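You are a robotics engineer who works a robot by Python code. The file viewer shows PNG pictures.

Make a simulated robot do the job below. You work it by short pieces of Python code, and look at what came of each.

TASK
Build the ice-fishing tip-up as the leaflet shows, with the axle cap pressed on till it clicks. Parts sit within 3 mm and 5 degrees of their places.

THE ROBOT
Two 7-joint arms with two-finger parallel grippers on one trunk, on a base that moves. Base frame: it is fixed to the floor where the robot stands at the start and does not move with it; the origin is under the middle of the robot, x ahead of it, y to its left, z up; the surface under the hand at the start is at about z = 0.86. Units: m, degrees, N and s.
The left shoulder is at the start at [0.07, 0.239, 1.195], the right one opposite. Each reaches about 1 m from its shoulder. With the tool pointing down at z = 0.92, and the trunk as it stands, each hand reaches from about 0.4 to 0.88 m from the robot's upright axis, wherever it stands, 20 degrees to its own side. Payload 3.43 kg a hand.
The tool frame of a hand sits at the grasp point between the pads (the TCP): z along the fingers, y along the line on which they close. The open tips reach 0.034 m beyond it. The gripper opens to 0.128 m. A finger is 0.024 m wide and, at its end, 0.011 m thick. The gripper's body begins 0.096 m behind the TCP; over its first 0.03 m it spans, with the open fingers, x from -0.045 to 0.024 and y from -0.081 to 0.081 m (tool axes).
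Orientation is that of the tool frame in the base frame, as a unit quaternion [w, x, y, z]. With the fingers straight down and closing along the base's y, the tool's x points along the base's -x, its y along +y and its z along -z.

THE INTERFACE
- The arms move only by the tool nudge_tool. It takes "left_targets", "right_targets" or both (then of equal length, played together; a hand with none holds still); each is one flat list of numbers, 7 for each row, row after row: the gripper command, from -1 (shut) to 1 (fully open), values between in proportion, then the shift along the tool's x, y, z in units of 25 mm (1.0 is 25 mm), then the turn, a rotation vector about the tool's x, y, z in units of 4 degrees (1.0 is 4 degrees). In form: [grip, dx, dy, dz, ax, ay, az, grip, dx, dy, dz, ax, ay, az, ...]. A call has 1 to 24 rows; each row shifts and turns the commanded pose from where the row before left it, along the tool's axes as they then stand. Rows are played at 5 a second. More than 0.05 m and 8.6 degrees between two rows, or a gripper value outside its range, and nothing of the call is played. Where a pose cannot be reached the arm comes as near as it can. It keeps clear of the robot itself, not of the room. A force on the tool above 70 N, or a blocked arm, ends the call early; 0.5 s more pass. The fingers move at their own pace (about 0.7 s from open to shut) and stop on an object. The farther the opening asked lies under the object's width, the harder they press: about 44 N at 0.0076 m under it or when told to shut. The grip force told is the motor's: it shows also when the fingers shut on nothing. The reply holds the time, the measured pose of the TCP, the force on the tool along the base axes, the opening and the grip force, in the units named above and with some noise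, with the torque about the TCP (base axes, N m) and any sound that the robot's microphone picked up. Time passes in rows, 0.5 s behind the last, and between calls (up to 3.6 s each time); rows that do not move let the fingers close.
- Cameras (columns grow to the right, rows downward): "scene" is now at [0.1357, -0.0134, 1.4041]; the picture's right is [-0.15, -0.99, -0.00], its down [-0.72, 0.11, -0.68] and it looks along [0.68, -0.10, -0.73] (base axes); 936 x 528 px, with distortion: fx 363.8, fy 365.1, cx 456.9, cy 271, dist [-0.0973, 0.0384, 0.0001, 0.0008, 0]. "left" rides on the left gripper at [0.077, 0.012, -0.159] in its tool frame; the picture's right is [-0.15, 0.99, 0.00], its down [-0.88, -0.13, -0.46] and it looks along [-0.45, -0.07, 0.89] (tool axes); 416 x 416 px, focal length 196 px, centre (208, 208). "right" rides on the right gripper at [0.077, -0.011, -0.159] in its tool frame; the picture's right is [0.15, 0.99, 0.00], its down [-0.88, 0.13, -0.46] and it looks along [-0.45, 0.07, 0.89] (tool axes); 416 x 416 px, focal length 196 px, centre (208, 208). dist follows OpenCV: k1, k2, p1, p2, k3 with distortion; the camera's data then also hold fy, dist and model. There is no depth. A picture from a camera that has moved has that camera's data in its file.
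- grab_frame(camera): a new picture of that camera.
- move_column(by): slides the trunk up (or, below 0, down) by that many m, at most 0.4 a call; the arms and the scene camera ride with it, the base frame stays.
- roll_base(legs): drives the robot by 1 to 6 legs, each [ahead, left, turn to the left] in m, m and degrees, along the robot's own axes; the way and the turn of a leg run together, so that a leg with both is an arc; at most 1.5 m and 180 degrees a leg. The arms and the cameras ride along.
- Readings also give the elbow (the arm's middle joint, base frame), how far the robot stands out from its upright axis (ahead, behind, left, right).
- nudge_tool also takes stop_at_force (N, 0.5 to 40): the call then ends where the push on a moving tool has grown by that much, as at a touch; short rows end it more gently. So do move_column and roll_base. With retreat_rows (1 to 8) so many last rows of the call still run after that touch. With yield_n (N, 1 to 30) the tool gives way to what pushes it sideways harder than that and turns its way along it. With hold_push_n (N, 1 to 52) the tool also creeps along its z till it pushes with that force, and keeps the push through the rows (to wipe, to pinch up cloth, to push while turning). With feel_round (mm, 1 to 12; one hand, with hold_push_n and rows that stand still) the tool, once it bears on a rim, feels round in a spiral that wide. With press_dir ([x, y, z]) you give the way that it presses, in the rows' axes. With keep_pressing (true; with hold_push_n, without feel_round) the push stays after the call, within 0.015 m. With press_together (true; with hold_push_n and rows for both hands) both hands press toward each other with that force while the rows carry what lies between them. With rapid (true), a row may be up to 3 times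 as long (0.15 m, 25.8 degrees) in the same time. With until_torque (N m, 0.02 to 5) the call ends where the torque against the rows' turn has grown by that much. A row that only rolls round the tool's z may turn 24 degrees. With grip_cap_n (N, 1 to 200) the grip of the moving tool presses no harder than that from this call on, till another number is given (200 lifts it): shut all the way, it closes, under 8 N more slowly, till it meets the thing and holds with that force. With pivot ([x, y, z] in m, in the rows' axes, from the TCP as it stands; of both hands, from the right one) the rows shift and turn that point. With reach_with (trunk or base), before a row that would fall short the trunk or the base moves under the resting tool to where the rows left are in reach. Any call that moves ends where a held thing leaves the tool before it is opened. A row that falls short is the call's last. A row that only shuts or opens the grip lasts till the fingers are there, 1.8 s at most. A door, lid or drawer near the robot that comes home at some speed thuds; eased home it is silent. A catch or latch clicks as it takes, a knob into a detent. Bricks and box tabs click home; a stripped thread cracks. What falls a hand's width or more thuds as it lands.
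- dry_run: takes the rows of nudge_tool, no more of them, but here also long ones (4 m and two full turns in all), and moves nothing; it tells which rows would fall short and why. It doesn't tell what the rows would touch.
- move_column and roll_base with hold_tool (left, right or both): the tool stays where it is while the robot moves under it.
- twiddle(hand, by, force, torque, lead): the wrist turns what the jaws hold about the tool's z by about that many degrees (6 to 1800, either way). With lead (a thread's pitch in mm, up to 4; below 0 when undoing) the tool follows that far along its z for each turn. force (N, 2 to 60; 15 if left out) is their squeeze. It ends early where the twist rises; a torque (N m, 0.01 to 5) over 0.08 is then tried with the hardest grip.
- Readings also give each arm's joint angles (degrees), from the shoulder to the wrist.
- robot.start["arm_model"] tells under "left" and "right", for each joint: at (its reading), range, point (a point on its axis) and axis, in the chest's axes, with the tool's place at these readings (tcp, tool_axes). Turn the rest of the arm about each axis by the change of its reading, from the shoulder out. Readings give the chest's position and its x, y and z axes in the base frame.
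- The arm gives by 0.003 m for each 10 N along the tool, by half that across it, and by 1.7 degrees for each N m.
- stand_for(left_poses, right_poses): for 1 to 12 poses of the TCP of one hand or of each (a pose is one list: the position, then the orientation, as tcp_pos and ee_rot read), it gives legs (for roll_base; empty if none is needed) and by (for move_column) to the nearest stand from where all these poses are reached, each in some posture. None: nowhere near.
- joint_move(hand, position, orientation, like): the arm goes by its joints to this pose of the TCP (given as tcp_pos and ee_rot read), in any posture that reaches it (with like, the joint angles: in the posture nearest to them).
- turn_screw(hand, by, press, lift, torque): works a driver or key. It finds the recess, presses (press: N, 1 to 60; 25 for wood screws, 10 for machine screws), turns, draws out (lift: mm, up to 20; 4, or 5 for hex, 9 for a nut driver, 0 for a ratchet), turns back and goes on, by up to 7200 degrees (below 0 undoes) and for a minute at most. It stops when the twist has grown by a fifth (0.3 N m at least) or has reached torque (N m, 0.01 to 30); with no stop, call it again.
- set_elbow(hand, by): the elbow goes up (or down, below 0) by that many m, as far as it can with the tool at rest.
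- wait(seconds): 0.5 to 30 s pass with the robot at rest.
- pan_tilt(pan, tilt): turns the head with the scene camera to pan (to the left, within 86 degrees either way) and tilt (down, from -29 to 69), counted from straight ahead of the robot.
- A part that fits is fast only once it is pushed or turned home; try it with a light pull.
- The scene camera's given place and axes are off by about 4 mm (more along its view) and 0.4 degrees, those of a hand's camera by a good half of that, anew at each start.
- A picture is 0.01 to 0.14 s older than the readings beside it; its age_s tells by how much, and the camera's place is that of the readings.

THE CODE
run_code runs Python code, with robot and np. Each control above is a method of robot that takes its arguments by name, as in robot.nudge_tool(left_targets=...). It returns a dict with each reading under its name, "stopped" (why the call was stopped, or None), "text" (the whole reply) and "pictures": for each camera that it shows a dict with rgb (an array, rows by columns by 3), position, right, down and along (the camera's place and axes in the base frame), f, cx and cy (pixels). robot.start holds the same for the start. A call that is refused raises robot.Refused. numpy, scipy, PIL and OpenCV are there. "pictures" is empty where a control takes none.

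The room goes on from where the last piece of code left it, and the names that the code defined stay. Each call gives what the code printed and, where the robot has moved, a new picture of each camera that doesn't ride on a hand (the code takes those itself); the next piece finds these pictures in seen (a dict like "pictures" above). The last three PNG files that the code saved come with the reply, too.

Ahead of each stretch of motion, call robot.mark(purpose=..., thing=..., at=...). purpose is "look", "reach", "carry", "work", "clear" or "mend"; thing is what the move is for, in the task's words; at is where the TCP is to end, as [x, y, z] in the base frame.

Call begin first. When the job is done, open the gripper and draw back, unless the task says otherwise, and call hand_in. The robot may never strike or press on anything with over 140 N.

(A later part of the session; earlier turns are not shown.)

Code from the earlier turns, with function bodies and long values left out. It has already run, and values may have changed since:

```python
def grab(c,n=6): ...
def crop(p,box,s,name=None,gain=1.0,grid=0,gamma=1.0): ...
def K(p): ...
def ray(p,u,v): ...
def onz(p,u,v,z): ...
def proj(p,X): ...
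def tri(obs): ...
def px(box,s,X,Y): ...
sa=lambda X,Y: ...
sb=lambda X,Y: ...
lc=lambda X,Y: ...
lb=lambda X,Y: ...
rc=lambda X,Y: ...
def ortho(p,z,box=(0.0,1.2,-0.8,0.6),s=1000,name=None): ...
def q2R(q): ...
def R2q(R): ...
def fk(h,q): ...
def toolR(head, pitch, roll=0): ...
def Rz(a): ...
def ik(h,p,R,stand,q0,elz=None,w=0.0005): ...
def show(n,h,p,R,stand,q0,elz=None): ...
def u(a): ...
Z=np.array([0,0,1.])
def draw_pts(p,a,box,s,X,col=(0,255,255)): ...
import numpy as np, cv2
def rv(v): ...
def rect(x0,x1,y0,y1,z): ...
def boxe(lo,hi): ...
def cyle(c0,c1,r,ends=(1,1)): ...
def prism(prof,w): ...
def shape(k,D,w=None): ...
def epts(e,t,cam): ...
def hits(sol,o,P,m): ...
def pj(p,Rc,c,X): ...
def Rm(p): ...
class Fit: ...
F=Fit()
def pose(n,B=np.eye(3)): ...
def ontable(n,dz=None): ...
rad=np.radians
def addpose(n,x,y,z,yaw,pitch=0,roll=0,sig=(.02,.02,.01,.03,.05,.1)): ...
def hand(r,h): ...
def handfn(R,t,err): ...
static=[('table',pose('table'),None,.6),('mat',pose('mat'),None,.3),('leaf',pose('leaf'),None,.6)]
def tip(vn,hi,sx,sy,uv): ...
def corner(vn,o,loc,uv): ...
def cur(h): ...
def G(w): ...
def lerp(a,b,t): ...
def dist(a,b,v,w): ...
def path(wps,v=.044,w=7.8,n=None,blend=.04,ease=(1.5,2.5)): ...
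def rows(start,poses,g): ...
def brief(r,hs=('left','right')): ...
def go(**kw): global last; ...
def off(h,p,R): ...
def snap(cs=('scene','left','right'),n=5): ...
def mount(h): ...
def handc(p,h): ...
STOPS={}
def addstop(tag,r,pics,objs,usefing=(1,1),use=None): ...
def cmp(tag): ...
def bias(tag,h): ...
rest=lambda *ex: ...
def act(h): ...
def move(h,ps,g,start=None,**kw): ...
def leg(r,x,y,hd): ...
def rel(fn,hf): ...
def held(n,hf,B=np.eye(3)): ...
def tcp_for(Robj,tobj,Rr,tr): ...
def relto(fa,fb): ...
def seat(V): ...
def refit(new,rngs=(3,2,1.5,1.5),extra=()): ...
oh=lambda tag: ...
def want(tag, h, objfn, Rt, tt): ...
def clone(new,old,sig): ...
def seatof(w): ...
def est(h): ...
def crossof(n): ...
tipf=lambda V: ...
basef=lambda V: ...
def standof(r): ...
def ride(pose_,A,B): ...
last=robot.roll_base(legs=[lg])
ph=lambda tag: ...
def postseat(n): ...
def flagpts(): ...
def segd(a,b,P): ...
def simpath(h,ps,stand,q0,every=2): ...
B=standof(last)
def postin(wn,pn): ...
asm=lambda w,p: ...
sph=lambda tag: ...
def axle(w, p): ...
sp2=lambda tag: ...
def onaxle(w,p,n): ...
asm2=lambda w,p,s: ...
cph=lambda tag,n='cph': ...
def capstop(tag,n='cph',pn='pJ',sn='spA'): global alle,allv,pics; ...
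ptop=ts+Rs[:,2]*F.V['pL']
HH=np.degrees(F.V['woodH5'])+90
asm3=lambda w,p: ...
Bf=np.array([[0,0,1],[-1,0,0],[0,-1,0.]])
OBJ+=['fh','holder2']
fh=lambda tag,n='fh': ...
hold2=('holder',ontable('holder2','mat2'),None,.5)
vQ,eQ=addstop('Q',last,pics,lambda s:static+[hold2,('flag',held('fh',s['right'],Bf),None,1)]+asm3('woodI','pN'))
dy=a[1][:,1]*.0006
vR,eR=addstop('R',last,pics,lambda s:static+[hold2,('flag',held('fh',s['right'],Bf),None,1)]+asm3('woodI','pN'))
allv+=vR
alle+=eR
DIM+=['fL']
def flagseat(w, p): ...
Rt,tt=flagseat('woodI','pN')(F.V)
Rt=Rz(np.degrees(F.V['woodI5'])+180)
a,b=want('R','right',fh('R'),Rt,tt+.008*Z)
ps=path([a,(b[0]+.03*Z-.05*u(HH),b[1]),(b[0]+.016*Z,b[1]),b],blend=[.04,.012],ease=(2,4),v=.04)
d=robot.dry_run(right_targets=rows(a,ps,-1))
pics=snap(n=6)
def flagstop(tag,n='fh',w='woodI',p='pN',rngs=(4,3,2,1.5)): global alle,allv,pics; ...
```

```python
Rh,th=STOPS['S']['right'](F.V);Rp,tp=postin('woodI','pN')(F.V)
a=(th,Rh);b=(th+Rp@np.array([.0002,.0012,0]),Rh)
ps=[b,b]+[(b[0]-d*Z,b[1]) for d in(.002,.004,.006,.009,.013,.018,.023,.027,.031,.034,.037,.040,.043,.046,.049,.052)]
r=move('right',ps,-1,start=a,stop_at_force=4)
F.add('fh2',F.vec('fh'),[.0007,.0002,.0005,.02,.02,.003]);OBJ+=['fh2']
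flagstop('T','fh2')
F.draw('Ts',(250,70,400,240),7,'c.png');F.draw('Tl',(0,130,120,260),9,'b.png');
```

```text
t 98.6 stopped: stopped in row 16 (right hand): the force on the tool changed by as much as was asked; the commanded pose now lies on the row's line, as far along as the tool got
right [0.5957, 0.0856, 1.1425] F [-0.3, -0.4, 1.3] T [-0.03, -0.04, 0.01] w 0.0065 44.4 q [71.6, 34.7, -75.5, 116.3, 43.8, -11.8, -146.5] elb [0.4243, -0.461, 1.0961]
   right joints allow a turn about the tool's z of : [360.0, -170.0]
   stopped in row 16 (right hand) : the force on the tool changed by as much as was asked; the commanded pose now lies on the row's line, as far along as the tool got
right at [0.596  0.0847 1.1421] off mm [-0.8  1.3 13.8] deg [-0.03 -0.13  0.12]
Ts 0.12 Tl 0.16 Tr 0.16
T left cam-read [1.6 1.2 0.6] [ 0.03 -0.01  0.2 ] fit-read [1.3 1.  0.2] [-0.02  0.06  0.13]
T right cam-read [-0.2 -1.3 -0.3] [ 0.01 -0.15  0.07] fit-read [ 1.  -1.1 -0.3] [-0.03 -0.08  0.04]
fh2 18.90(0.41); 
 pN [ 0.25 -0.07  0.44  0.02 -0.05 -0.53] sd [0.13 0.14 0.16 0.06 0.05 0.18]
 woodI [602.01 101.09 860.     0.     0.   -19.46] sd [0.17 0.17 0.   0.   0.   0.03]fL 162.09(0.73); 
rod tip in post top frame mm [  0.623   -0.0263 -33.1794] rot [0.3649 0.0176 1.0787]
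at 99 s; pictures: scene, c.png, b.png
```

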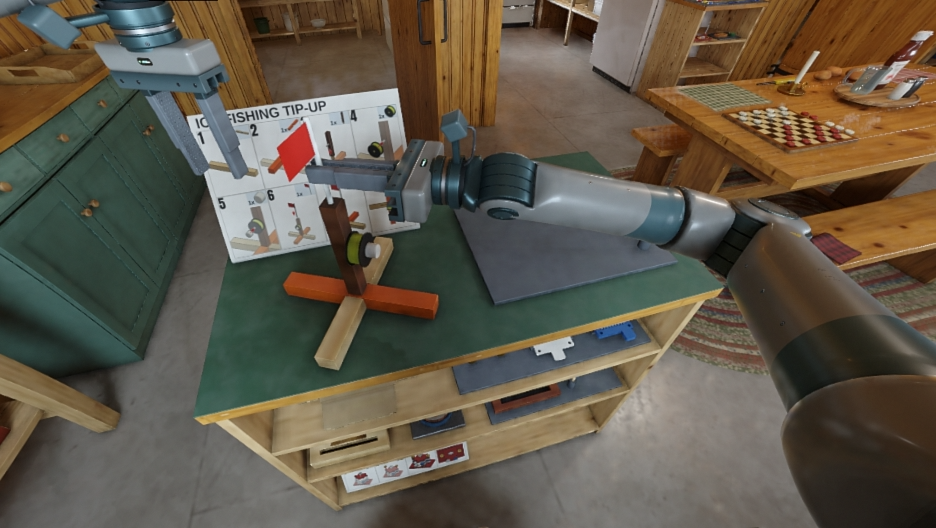

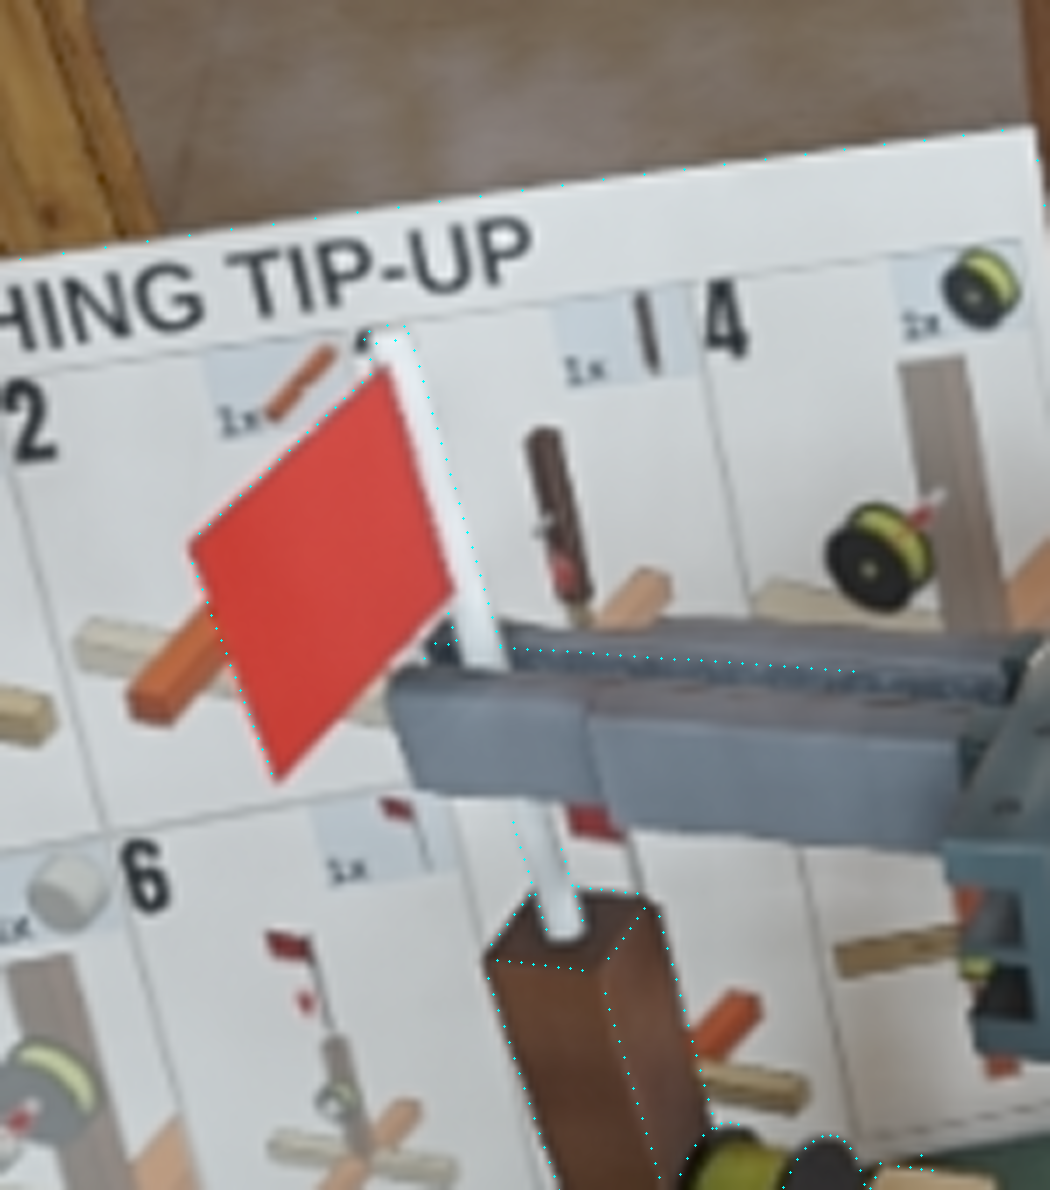

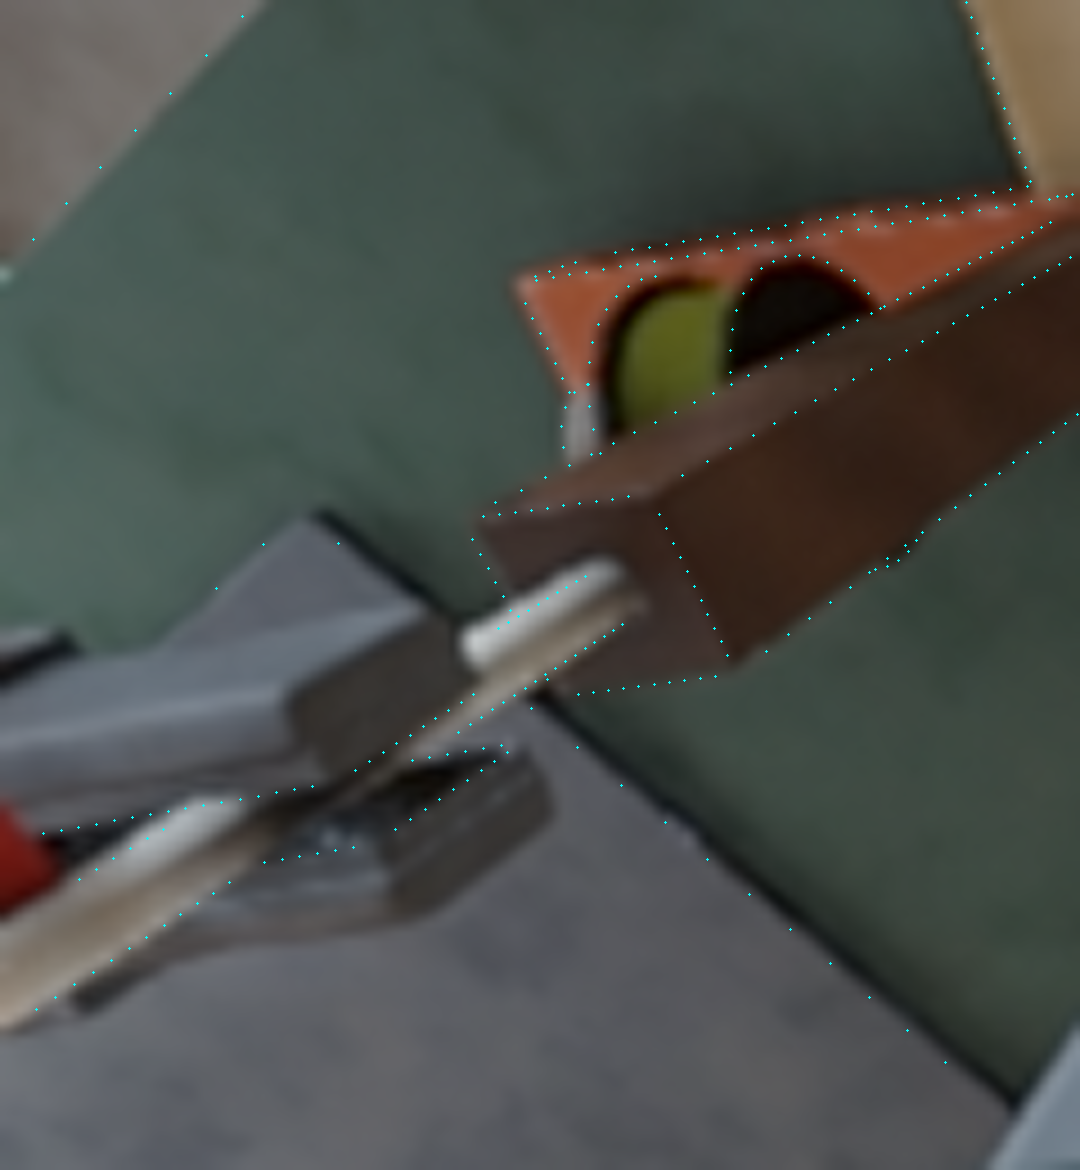

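```python
a=est('right')
robot.mark(purpose='work',thing='flag',at=list(a[0]-.001*Z))
r=move('right',[(a[0]-.002*Z,a[1])]+[(a[0]-.004*Z,a[1])]*2,-1,start=a)
flagstop('U','fh2',rngs=(2,1.5))
```

```text
t 99.6 stopped: None
right [0.5949, 0.0836, 1.1418] F [0.1, 0.2, 7.8] T [0.16, -0.02, 0.0] w 0.0065 44.1 q [71.3, 34.8, -75.5, 116.2, 43.4, -11.3, -146.7] elb [0.4256, -0.4603, 1.0932]
   right joints allow a turn about the tool's z of : [360.0, -170.0]
right at [0.5949 0.0836 1.1422] off mm [-0.7 -1.3  3.9] deg [ 0.3  -0.36 -0.02]
Us 0.11 Ul 0.17 Ur 0.18
U left cam-read [2.1 1.3 0. ] [0.04 0.08 0.2 ] fit-read [ 1.4  1.2 -0.1] [-0.    0.11  0.12]
U right cam-read [-0.  -0.   0.4] [0.09 0.01 0.08] fit-read [0.6 0.1 0.6] [0.04 0.02 0.05]
fh2 18.83(0.39); 
 pN [ 0.23 -0.04  0.41  0.02 -0.03 -0.52] sd [0.12 0.13 0.15 0.05 0.05 0.17]
 woodI [602.02 101.08 860.     0.     0.   -19.46] sd [0.16 0.16 0.   0.   0.   0.03]fL 162.25(0.73); 
rod tip in post top frame mm [ -0.2185   0.5911 -32.8153] rot [0.0043 0.212  1.0659]
at 100 s; pictures: scene
```

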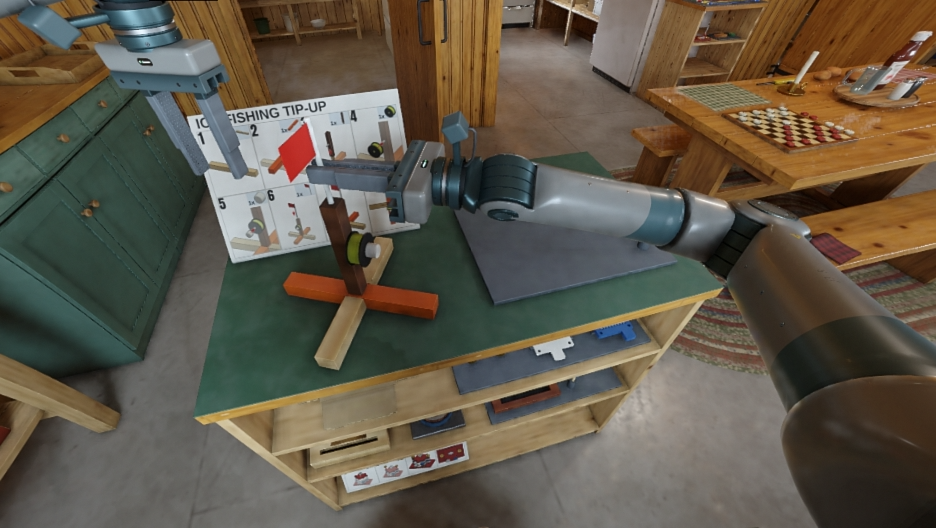

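```python
a=est('right');st=(a[0]-.003*Z,a[1]);zt_=a[1][:,2]
pE=a[0]-.15*zt_
robot.mark(purpose='clear',thing='flag',at=list(pE))
ps=[a]*5+path([a,(pE,a[1])],v=.035,ease=(2.5,2.5))
g=np.r_[-1,G(.012),G(.02),G(.035),[G(.06)]*(len(ps)-4)]
r=move('right',ps,g,start=st)
pics=snap(n=8)
clone('woodZ','woodI',(.005,.005,0,0,0,.03));F.add('pZ',np.zeros(6),[.002,.002,.002,.03,.03,.03]);F.add('oZ',np.zeros(6),[.002,.002,.002,.02,.02,.02])
F.add('spZ',[0,0,.001,0,0,0],[.001,.001,.003,.03,.03,0]);F.add('cpZ',[0,0,.029,0,0,0],[.001,.001,.003,.02,.02,0]);F.add('fZZ',[0,0,-.033,0,0,0],[.004,.004,.004,.05,.05,.2])
def offs(fn,n):
    def f(V):
        R,t=fn(V);v=[V[n+str(i)] for i in range(6)];return R@rv(v[3:]),t+R@np.array(v[:3])
    return f
wZ=('wood',ontable('woodZ'),None,1)
objs=static+[hold2,wZ,('orange',offs(seatof(wZ),'oZ'),None,1),('post',postin('woodZ','pZ'),None,1),('spool',onaxle('woodZ','pZ','spZ'),None,1),('cap',onaxle('woodZ','pZ','cpZ'),None,1),('flag',offs(flagseat('woodZ','pZ'),'fZZ'),None,1)]
vZ,eZ=addstop('Z',last,pics,objs)
allv+=vZ;alle+=eZ;OBJ+=['woodZ','pZ','oZ','spZ','cpZ','fZZ'];refit(vZ,rngs=(6,4,3,2,1.5));F.rep('woodZ','oZ','pZ','spZ','cpZ','fZZ')
F.draw('Zs',(250,100,460,380),4,'c.png');F.draw('Zr',(60,60,360,280),4,'a.png');F.draw('Zl',(0,60,220,280),5,'b.png');
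```

```text
t 103.7 stopped: None
right [0.55, -0.0581, 1.14] F [0.0, 0.1, 0.0] T [0.01, 0.01, 0.0] w 0.0603 0.1 q [82.5, 57.5, -91.3, 126.4, 44.2, 4.7, -142.4] elb [0.3292, -0.5886, 1.1689]
   right joints allow a turn about the tool's z of : [350.0, -150.0]
right at [ 0.5497 -0.0609  1.1391] off mm [ 0.1 -1.5 -1.9] deg [-0.3   0.19  0.04]
Zs 0.12 Zl 0.15 Zr 0.17

 woodZ [601.64 101.32 860.     0.     0.   -19.37] sd [0.31 0.28 0.   0.   0.   0.08]
 oZ [-0.04 -0.41  0.21 -0.56  0.25 -0.34] sd [0.36 0.41 0.44 0.49 0.24 0.18]
 pZ [ 0.02 -0.19  0.54  0.13 -0.02 -0.49] sd [0.3  0.35 0.31 0.12 0.12 0.46]
 spZ [-1.19 -0.42  0.76 -0.3   1.68  0.  ] sd [0.39 0.3  0.31 0.8  0.63 0.  ]
 cpZ [-0.23 -0.37 28.48  0.16  0.08  0.  ] sd [0.45 0.47 0.36 1.   0.97 0.  ]
 fZZ [  3.85  -1.11 -33.18   0.35   1.57   1.27] sd [0.44 0.53 0.77 0.26 0.18 0.54]
at 104 s; pictures: scene, c.png, a.png, b.png
```

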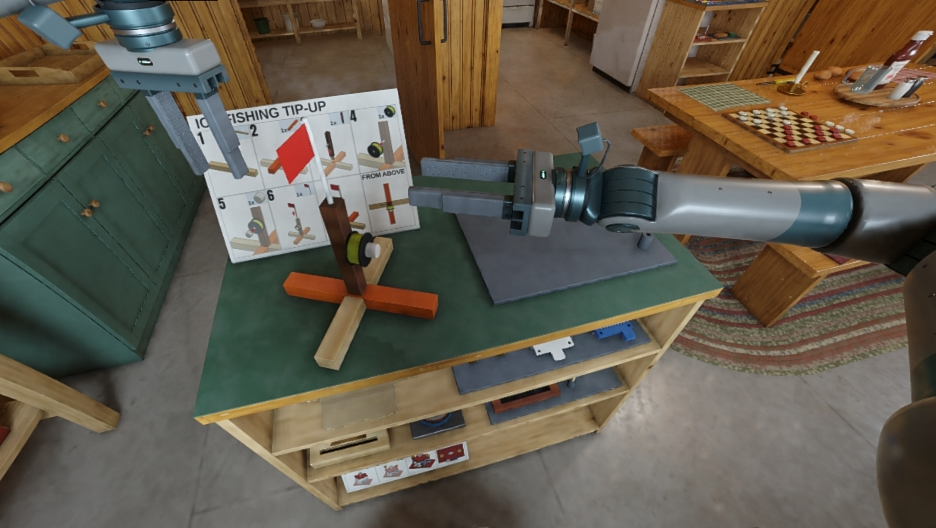

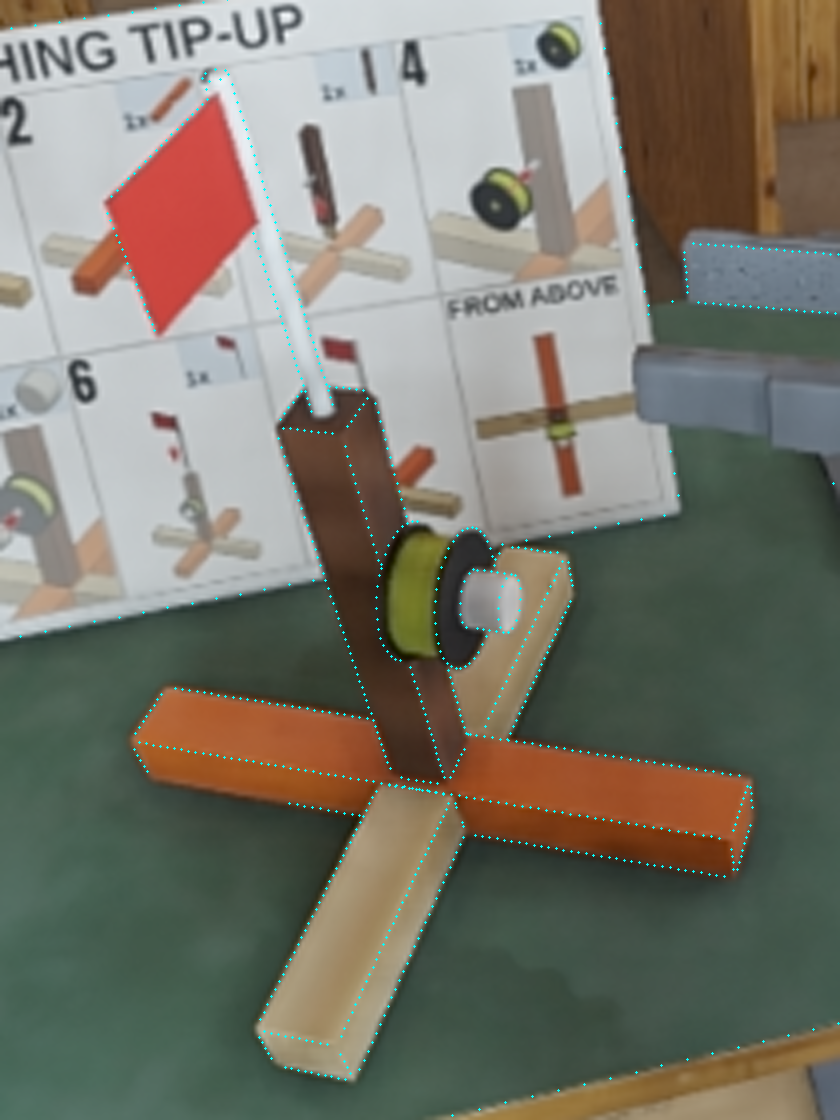

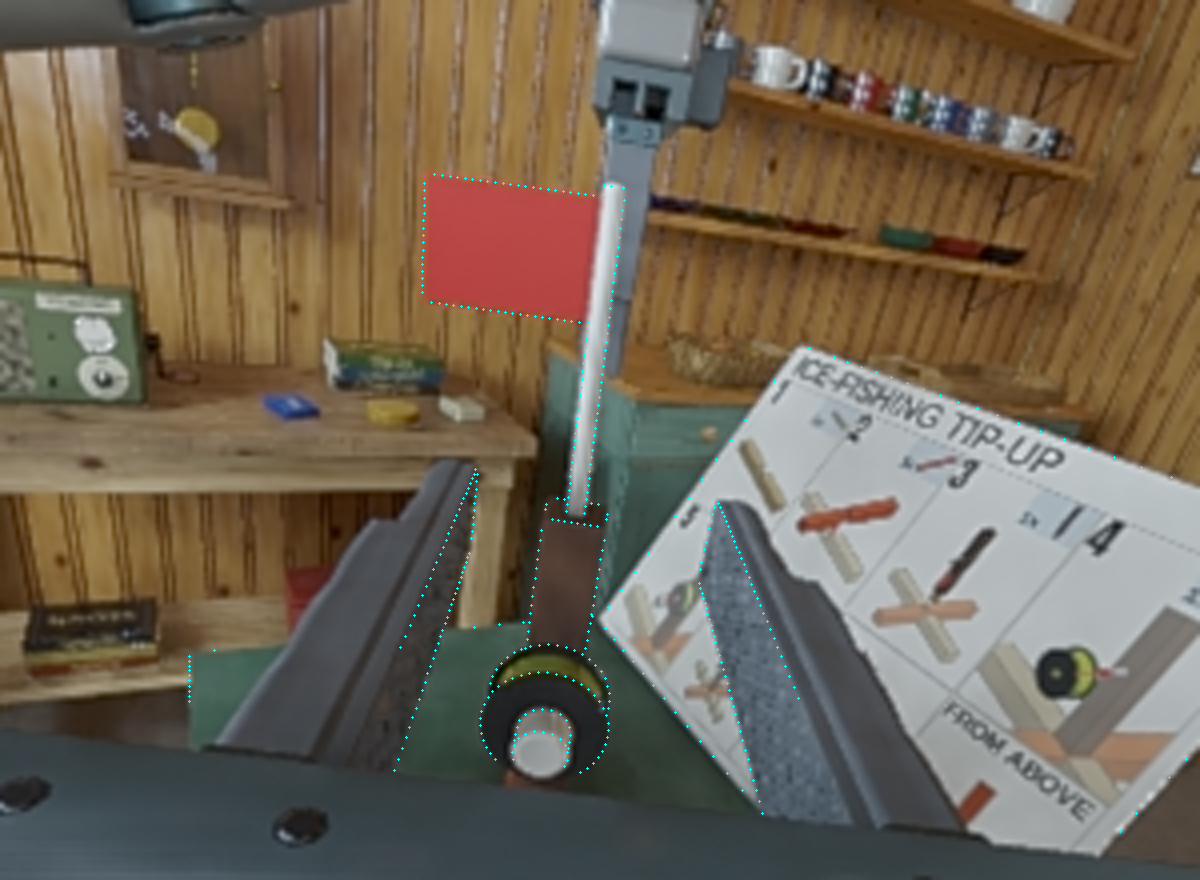

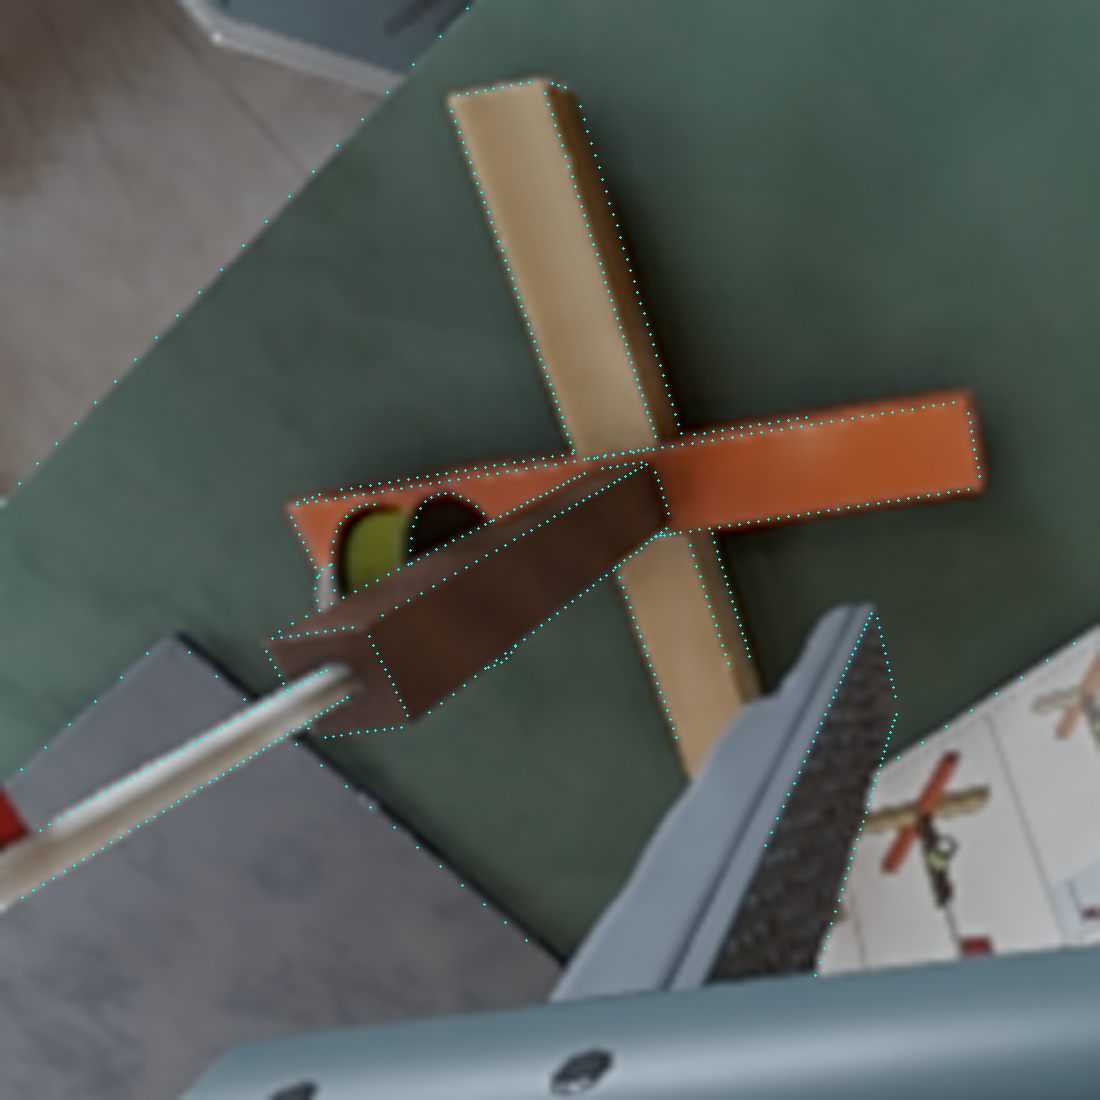

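Request:
hand_in()

```text
Handed in.
```

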